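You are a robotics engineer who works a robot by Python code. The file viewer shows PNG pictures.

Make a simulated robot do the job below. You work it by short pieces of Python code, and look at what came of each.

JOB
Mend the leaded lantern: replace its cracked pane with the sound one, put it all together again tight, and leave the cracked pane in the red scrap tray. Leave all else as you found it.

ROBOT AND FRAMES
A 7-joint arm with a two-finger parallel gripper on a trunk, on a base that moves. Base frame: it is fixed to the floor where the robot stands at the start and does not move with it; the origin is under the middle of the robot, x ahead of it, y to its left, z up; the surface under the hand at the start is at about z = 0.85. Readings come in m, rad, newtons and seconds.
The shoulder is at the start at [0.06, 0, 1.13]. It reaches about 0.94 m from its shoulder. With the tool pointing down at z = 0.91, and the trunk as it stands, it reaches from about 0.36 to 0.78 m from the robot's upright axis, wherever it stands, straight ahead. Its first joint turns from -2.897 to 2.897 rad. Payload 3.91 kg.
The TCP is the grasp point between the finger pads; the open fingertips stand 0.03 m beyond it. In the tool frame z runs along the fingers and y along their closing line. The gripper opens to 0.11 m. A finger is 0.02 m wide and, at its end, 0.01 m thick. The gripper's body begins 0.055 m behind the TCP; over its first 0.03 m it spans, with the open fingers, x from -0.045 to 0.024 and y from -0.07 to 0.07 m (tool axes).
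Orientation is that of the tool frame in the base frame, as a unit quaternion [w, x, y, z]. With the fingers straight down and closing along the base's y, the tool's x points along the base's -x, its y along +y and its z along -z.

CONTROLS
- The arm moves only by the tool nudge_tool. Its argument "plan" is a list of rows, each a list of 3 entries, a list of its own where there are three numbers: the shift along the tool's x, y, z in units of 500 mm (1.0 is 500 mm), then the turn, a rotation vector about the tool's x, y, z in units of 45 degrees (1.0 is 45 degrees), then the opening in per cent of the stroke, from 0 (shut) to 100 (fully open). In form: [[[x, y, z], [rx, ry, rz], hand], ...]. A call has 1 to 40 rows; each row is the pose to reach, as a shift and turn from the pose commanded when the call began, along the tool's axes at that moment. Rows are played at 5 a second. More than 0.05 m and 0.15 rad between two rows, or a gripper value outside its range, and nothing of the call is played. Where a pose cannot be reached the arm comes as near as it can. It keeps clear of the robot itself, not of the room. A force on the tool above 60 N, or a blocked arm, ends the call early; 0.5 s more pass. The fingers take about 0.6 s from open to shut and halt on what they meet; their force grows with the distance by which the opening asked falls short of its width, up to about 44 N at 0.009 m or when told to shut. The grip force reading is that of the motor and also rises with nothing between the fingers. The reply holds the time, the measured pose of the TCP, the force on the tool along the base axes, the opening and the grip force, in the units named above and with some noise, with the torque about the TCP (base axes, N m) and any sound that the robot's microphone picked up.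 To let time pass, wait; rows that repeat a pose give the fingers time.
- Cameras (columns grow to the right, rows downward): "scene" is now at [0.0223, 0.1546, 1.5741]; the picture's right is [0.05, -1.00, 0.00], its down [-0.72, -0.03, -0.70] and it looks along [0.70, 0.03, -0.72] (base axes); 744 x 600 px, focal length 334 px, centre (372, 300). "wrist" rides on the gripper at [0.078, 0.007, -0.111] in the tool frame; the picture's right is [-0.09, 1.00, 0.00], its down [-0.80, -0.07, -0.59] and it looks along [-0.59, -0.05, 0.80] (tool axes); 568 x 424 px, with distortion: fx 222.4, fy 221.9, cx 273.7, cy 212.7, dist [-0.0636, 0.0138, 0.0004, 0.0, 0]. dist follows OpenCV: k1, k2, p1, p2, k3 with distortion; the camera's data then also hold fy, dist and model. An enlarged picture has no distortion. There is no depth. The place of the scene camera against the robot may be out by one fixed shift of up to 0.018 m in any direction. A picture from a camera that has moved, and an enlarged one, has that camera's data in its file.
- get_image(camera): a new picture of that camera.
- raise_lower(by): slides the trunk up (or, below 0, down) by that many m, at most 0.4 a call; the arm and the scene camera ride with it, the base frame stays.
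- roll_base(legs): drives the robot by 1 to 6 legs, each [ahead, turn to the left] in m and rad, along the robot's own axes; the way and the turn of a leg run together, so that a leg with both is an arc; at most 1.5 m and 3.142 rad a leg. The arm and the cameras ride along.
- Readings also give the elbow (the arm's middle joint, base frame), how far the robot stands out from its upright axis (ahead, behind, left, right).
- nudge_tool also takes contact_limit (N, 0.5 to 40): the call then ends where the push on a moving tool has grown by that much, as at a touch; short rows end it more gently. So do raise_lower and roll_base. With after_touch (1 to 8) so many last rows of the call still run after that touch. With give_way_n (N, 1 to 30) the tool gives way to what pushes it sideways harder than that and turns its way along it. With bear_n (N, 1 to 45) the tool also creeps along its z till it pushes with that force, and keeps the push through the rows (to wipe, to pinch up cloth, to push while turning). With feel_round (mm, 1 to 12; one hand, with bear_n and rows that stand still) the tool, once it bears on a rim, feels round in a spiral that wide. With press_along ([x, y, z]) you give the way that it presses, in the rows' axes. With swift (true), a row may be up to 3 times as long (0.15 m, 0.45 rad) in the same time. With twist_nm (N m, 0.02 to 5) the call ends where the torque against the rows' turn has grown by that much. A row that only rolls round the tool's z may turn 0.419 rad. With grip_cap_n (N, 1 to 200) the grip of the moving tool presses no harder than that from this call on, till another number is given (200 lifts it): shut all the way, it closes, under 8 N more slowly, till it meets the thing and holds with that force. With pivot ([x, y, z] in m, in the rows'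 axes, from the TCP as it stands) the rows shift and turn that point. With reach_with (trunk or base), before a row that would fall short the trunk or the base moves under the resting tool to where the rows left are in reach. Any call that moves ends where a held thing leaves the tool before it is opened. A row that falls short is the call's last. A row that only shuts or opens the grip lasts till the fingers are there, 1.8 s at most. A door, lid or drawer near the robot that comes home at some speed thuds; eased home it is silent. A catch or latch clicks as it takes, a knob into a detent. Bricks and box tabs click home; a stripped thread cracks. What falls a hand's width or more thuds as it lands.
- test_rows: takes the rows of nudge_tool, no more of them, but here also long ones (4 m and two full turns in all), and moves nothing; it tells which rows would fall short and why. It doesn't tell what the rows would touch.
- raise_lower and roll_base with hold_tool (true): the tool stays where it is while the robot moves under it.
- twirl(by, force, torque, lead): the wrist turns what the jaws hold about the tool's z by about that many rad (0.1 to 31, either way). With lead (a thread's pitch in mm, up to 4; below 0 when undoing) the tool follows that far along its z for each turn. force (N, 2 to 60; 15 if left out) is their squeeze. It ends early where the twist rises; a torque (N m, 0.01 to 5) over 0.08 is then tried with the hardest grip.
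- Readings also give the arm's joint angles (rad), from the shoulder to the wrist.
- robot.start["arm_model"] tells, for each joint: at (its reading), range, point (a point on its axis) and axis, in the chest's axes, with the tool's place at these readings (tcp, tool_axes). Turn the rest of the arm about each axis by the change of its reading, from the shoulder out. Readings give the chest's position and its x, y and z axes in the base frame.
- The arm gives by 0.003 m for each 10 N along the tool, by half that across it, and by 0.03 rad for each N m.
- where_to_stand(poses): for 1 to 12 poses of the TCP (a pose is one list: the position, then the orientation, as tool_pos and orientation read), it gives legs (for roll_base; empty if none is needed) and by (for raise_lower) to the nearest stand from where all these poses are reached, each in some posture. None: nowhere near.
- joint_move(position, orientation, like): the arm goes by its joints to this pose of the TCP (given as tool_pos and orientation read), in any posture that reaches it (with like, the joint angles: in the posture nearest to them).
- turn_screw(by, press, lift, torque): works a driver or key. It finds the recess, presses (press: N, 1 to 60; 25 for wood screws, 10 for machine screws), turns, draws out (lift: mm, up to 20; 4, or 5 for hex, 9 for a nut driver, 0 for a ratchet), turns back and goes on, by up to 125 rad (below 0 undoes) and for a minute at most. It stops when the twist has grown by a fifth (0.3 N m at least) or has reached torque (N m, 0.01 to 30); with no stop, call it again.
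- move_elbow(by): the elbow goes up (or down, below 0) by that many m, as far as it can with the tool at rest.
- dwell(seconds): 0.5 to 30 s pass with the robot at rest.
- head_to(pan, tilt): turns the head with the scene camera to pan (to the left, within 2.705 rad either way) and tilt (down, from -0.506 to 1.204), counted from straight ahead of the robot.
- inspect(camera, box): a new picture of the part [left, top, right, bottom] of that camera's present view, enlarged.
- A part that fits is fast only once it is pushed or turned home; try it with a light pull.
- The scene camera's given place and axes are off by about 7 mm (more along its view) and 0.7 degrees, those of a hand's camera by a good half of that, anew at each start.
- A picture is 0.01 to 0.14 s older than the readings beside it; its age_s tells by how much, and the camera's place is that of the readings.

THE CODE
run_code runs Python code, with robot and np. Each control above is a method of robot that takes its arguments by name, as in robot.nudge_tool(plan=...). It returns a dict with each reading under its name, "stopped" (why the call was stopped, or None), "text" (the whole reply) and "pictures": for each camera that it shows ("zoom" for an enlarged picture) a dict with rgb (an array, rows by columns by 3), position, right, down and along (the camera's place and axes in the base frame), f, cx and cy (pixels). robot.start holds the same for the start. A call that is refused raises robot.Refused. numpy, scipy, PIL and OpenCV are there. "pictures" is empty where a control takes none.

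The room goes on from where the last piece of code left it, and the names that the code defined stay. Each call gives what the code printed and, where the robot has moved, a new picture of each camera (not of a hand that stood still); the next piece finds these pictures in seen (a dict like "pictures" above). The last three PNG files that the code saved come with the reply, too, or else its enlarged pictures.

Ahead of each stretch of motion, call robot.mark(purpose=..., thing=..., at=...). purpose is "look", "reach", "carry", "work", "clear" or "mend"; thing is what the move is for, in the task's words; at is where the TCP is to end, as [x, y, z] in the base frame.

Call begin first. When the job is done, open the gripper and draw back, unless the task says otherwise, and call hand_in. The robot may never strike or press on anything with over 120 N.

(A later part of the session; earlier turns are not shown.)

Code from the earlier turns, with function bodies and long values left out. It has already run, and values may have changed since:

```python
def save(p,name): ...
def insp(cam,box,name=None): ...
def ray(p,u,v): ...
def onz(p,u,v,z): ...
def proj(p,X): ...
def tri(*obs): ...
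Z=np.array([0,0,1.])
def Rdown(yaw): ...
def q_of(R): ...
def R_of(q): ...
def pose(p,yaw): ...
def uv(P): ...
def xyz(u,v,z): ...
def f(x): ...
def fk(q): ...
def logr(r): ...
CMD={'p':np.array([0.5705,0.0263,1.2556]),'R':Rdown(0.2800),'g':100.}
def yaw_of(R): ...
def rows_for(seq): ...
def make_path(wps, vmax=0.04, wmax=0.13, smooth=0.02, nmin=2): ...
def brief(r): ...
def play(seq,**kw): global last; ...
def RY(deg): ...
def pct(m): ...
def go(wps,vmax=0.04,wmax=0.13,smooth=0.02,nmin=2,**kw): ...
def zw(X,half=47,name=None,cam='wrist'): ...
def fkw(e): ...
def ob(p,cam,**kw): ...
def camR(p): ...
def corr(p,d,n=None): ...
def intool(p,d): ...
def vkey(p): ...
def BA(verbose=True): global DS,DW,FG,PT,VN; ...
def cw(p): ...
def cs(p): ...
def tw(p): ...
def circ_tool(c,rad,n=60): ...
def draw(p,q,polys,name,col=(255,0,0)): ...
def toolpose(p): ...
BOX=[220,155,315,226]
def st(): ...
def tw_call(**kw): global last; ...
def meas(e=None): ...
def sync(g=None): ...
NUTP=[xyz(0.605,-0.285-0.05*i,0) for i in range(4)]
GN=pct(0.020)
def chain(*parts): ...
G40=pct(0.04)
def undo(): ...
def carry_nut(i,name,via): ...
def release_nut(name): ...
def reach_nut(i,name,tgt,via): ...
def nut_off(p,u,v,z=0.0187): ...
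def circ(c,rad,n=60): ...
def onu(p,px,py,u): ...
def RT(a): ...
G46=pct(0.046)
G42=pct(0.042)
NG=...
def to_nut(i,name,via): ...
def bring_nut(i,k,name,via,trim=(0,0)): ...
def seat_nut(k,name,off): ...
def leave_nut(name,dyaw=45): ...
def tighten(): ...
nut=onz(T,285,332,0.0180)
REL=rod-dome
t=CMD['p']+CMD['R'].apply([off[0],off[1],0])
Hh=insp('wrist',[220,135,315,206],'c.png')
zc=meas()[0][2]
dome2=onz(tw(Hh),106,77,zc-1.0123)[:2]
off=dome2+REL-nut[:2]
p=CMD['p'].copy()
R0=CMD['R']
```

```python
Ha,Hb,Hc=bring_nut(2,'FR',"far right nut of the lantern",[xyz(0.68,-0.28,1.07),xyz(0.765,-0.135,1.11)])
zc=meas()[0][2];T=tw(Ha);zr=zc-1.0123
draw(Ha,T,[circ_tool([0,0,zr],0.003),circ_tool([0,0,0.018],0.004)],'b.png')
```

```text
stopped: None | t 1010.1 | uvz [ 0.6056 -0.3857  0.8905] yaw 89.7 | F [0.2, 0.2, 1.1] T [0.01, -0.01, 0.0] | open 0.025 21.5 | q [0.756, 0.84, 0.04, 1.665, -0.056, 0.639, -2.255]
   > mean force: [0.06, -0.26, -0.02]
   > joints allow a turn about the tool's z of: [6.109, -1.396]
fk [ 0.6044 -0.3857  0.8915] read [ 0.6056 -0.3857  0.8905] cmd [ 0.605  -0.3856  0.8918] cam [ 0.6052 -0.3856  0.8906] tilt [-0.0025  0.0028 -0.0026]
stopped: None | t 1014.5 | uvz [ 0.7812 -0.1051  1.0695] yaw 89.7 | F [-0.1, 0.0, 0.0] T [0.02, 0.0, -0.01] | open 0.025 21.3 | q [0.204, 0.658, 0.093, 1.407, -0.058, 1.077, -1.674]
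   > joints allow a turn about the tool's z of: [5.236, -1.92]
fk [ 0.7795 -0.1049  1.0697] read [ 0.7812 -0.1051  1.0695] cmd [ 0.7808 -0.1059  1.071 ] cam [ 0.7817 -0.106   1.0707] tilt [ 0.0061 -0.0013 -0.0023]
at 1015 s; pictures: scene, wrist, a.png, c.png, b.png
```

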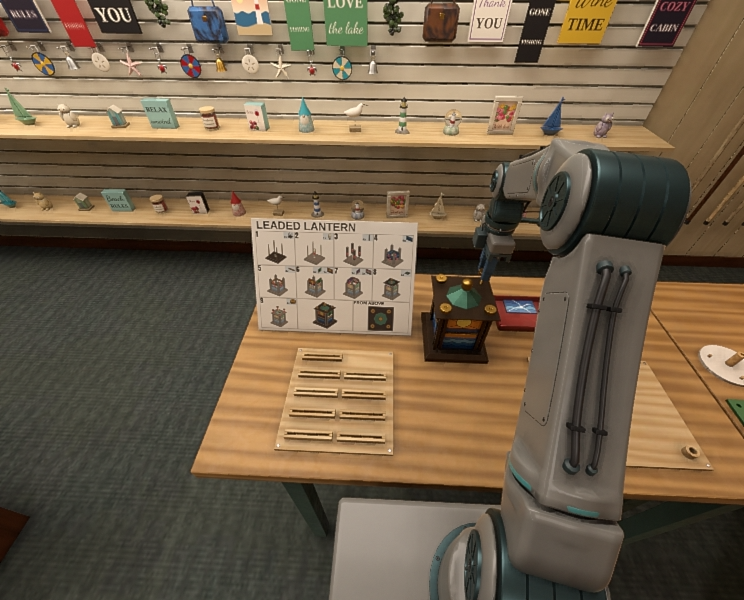

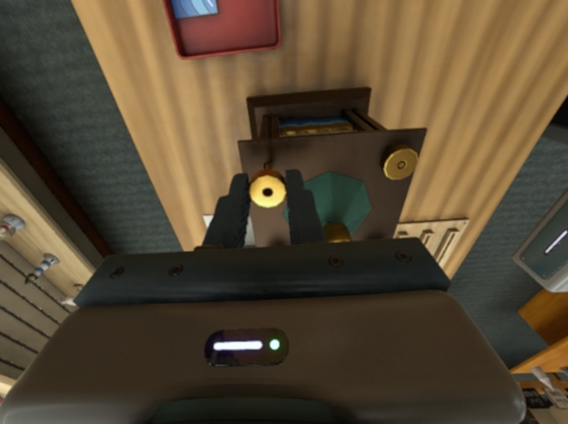

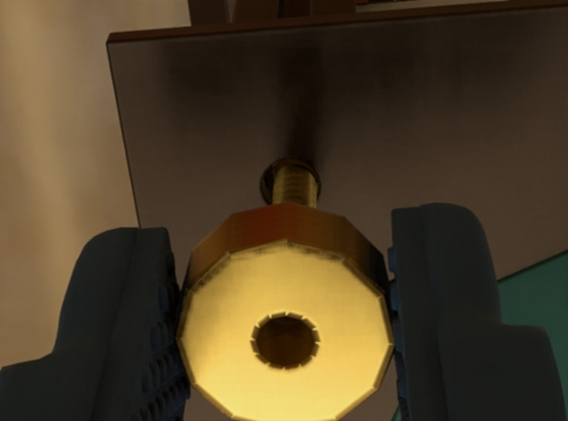

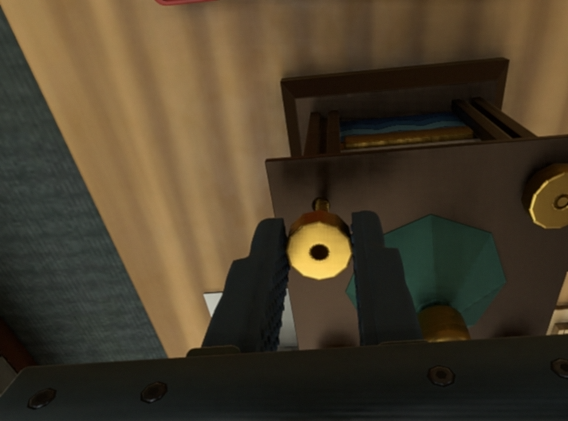

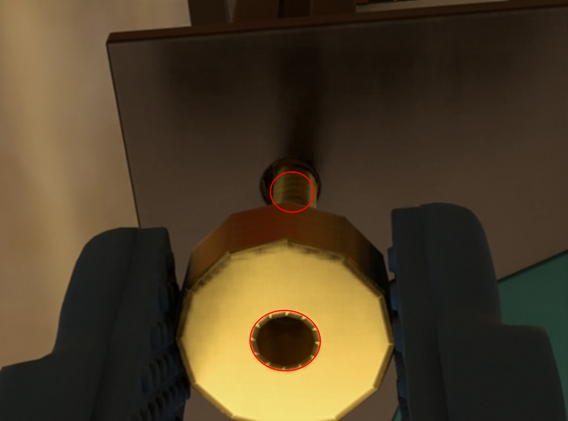

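```python
nut=onz(T,285,341,0.0175);s1=onz(T,273,186,zr-0.001);s2=onz(T,318,184,zr-0.001);hole=onz(T,291,184,zr);print(zc,nut,s1,s2,hole)
rod=np.array([(s1[0]+s2[0])/2,(s1[1]+s2[1])/2]);cor=onz(T,107,43,zr)[:2];REL=rod-cor
off=rod-nut[:2];print(off)
t=CMD['p']+CMD['R'].apply([off[0]*0.9,off[1],0]);t[2]=0
robot.mark(purpose="work",thing="far right nut of the lantern",at=list(t+1.045*Z))
r=play([(t+z*Z,RY(90),GN) for z in (1.068,1.065,1.0632)]);st()
Hh=insp('wrist',[220,135,315,206],'c.png')
```

```text
1.069963462250753 [0.0002 0.0001 0.0175] [ 0.0015 -0.0024  0.0567] [0.0013 0.0038 0.0567] [0.0012 0.     0.0577]
[0.0012 0.0006]
stopped: None | t 1015.4 | uvz [ 0.7808 -0.1065  1.0627] yaw 89.7 | F [-0.8, -0.1, -0.2] T [0.01, 0.02, 0.0] | open 0.025 21.1 | q [0.206, 0.665, 0.093, 1.415, -0.059, 1.061, -1.676]
   > joints allow a turn about the tool's z of: [5.411, -1.92]
fk [ 0.7795 -0.106   1.063 ] read [ 0.7808 -0.1065  1.0627] cmd [ 0.7802 -0.1069  1.0632] cam [ 0.7803 -0.1052  1.0632] tilt [ 0.0063 -0.0024 -0.0014]
at 1015 s; pictures: scene, wrist, c.png
```

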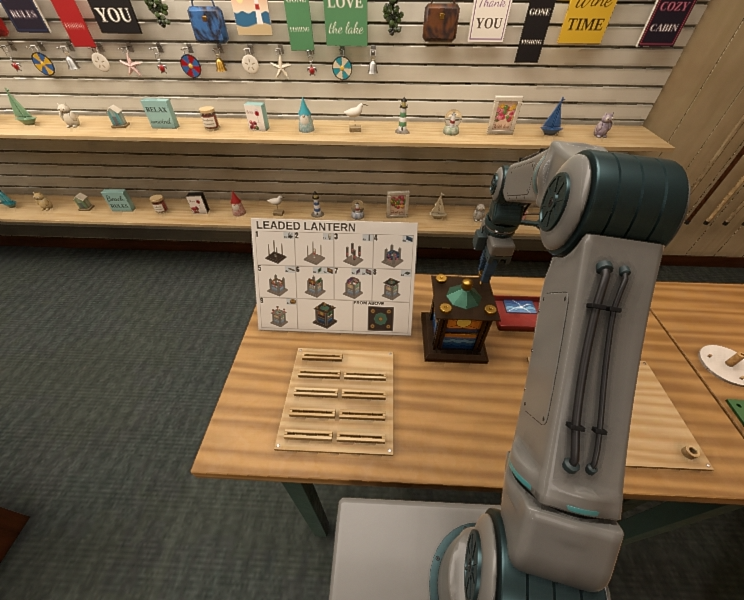

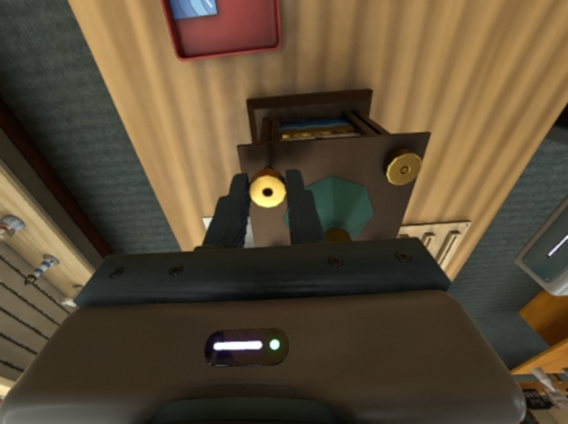

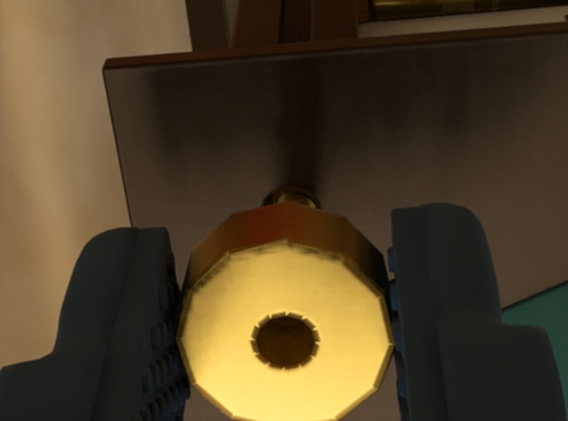

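```python
zc=meas()[0][2];c2=onz(tw(Hh),103,69,zc-1.0123)[:2];off=c2+REL-nut[:2];print(off)
if np.linalg.norm(off)<0.0015:
    t=t+CMD['R'].apply([off[0]*0.7,off[1]*0.7,0]);t[2]=0
    r=play([(t+z*Z,RY(90),GN) for z in (1.0615,1.059,1.0565,1.054,1.0515,1.0495,1.0475,1.0455,1.0435)],contact_limit=4);st()
    Wn=insp('wrist',BOX,'a.png')
```

```text
[0.0002 0.0009]
stopped: stopped in row 8: the force on the tool changed by as much as was asked; the commanded pose now lies on the row's line, as far along as the tool got | t 1017.4 | uvz [ 0.7804 -0.1072  1.0484] yaw 90.0 | F [-0.7, -0.1, 0.5] T [-0.01, 0.0, 0.01] | open 0.025 20.8 | q [0.206, 0.681, 0.093, 1.431, -0.061, 1.03, -1.674]
   > joints allow a turn about the tool's z of: [5.411, -1.92]
   > stopped in row 8: the force on the tool changed by as much as was asked; the commanded pose now lies on the row's line, as far along as the tool got
fk [ 0.7792 -0.1057  1.0485] read [ 0.7804 -0.1072  1.0484] cmd [ 0.7804 -0.1072  1.0484] cam [ 0.7805 -0.1065  1.0501] tilt [-0.0006 -0.001  -0.001 ]
at 1017 s; pictures: scene, wrist, a.png
```

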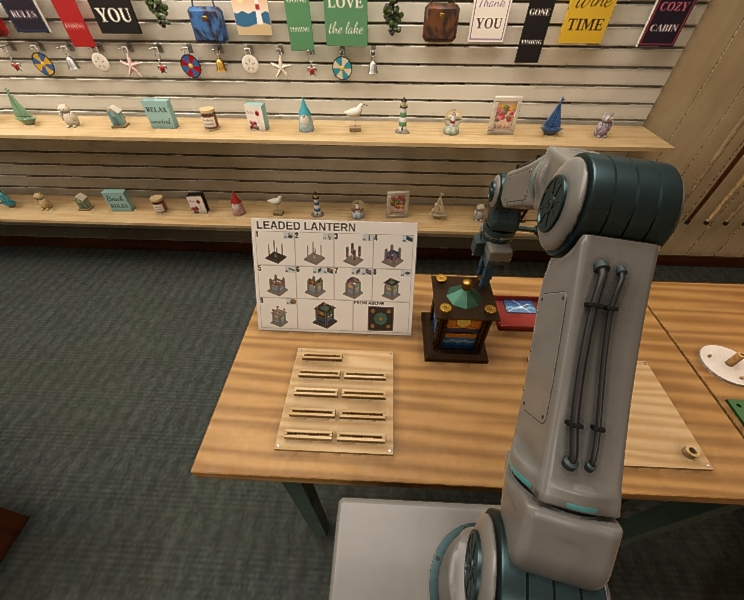

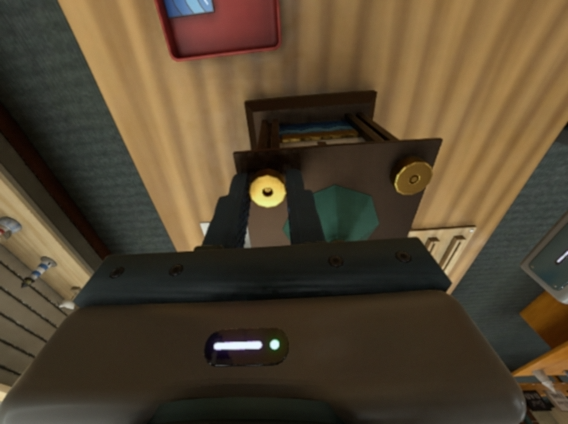

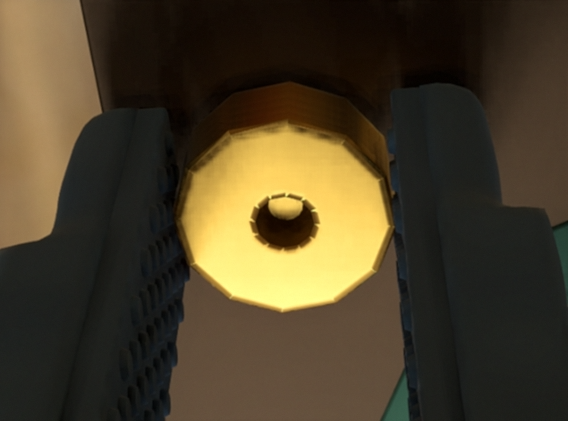

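```python
r=tighten()
```

```text
stopped: None | t 1076.4 | uvz [ 0.7809 -0.1062  1.0444] yaw 159.0 | F [1.2, 0.7, 0.0] T [-0.01, 0.02, -0.01] | open 0.0392 0.0 | q [-0.337, 0.82, -0.799, 1.445, 0.628, 1.129, 2.936]
   > mean force: [0.03, 0.11, 0.09]
   > fingers rolled: 20.769
   > strokes: 7
fk [ 0.7789 -0.1059  1.0448] tilt [ 0.0107  0.0086 -0.9999]
stopped: it turns too hard, or the strokes slip, at about 0.32 N m | t 1139.5 | uvz [ 0.779  -0.1061  1.0429] yaw -89.6 | F [-0.1, 0.0, 0.0] T [0.01, 0.03, 0.01] | open 0.0393 0.0 | q [-0.068, 0.709, -0.34, 1.438, 0.272, 1.038, 1.227]
   > mean force: [-0.29, 0.15, -0.1]
   > fingers rolled: 9.756
   > strokes: 7
   > stopped: it turns too hard, or the strokes slip, at about 0.32 N m
fk [ 0.7789 -0.1058  1.0429] tilt [ 0.0006  0.0148 -0.9999]
total 30.525
at 1140 s; pictures: scene, wrist, a.png, b.png
```

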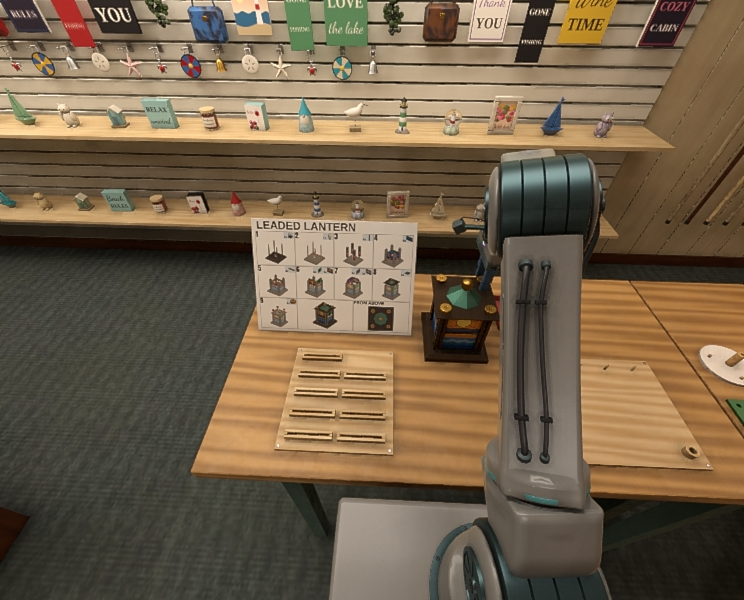

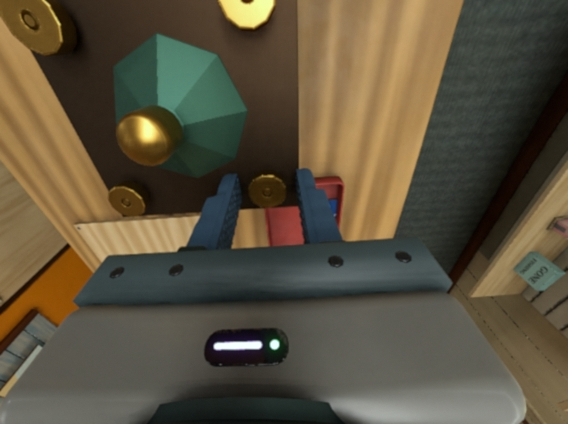

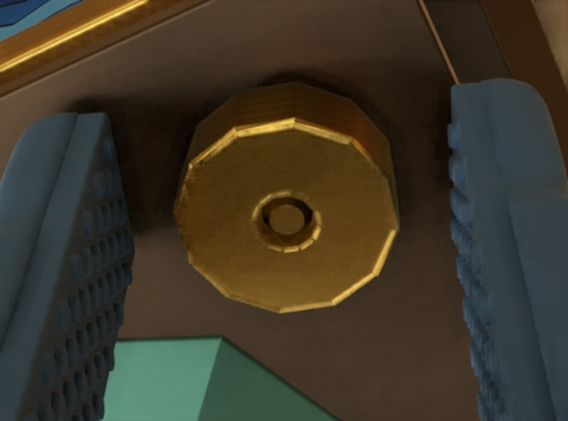

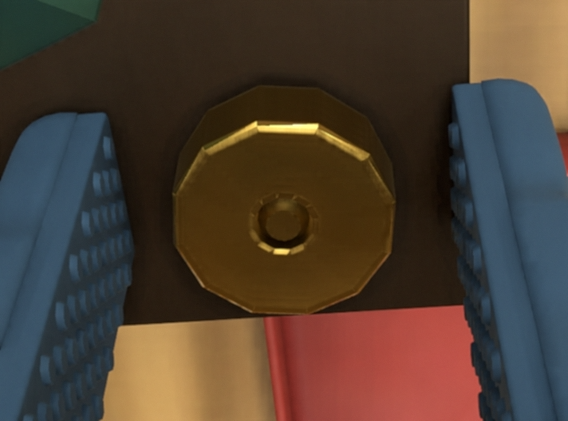

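```python
sync(G40);p=CMD['p'].copy();R0=CMD['R']
END=xyz(0.57,-0.15,1.23)
robot.mark(purpose="clear",thing="leaded lantern",at=list(END))
r=play(chain([(p+0.004*Z,R0,G40),(p+0.014*Z,R0,G40)],('path',[(p+0.08*Z,RY(-80),G46),(END,RY(-10),100)])))
a=insp('scene',[400,268,524,368],'a.png')
b=insp('scene',[470,270,580,358],'b.png')
c=zw(xyz(0.72,-0.13,0.95),110,'c.png')
```

```text
sync [ 0.7792 -0.106   1.0435] [ 0.0014  0.0144 -0.9999]
stopped: None | t 1143.0 | uvz [ 0.5698 -0.1508  1.2305] yaw -10.2 | F [-0.1, 1.1, 0.0] T [0.01, -0.02, 0.0] | open 0.1081 0.1 | q [0.115, 0.031, -0.225, 1.855, 0.012, 1.253, -0.169]
   > joints allow a turn about the tool's z of: [3.142, -2.793]
at 1143 s; pictures: scene, wrist, a.png, b.png, c.png
```

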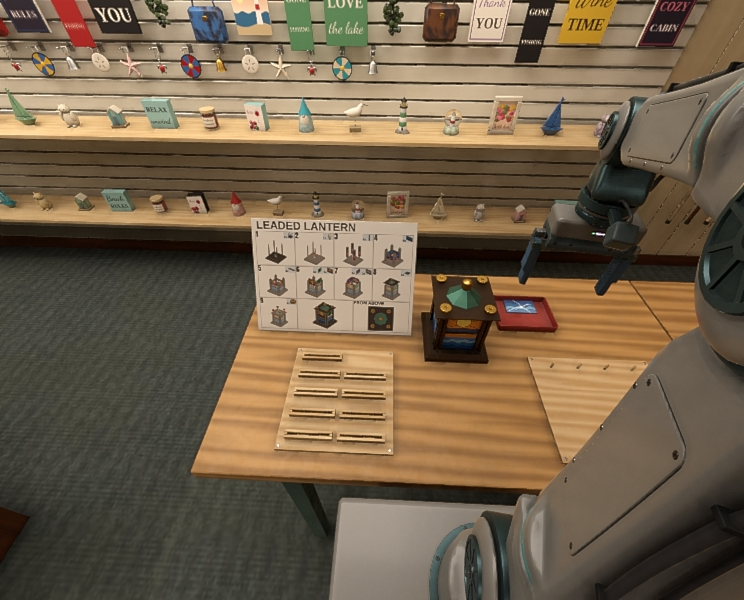

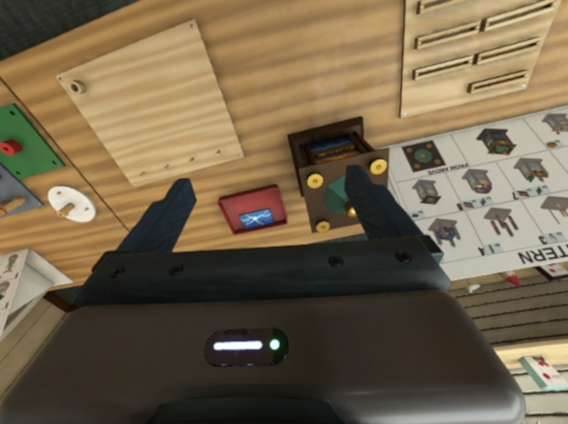

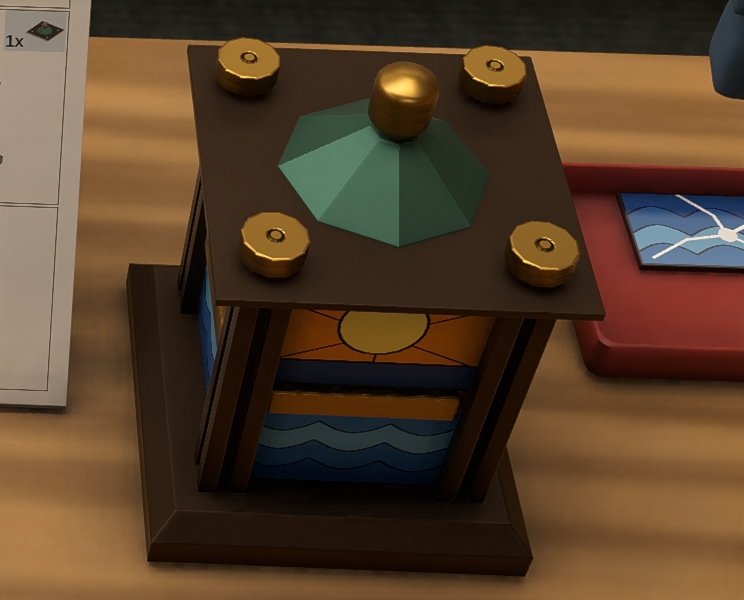

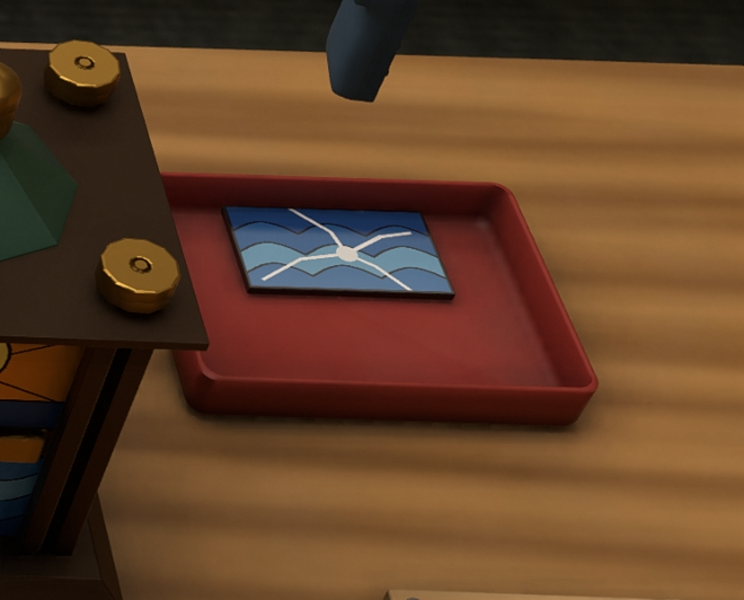

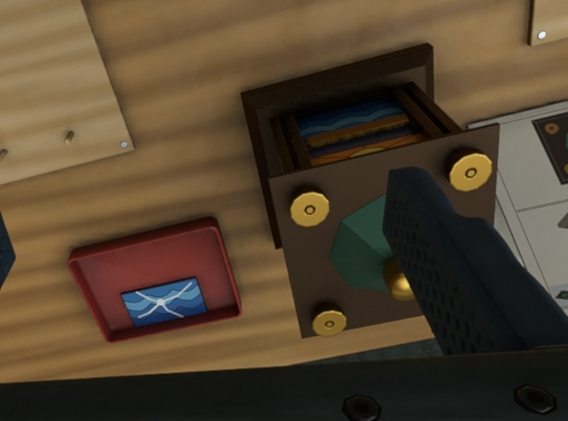

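Request:
hand_in()

```text
Handed in.
```

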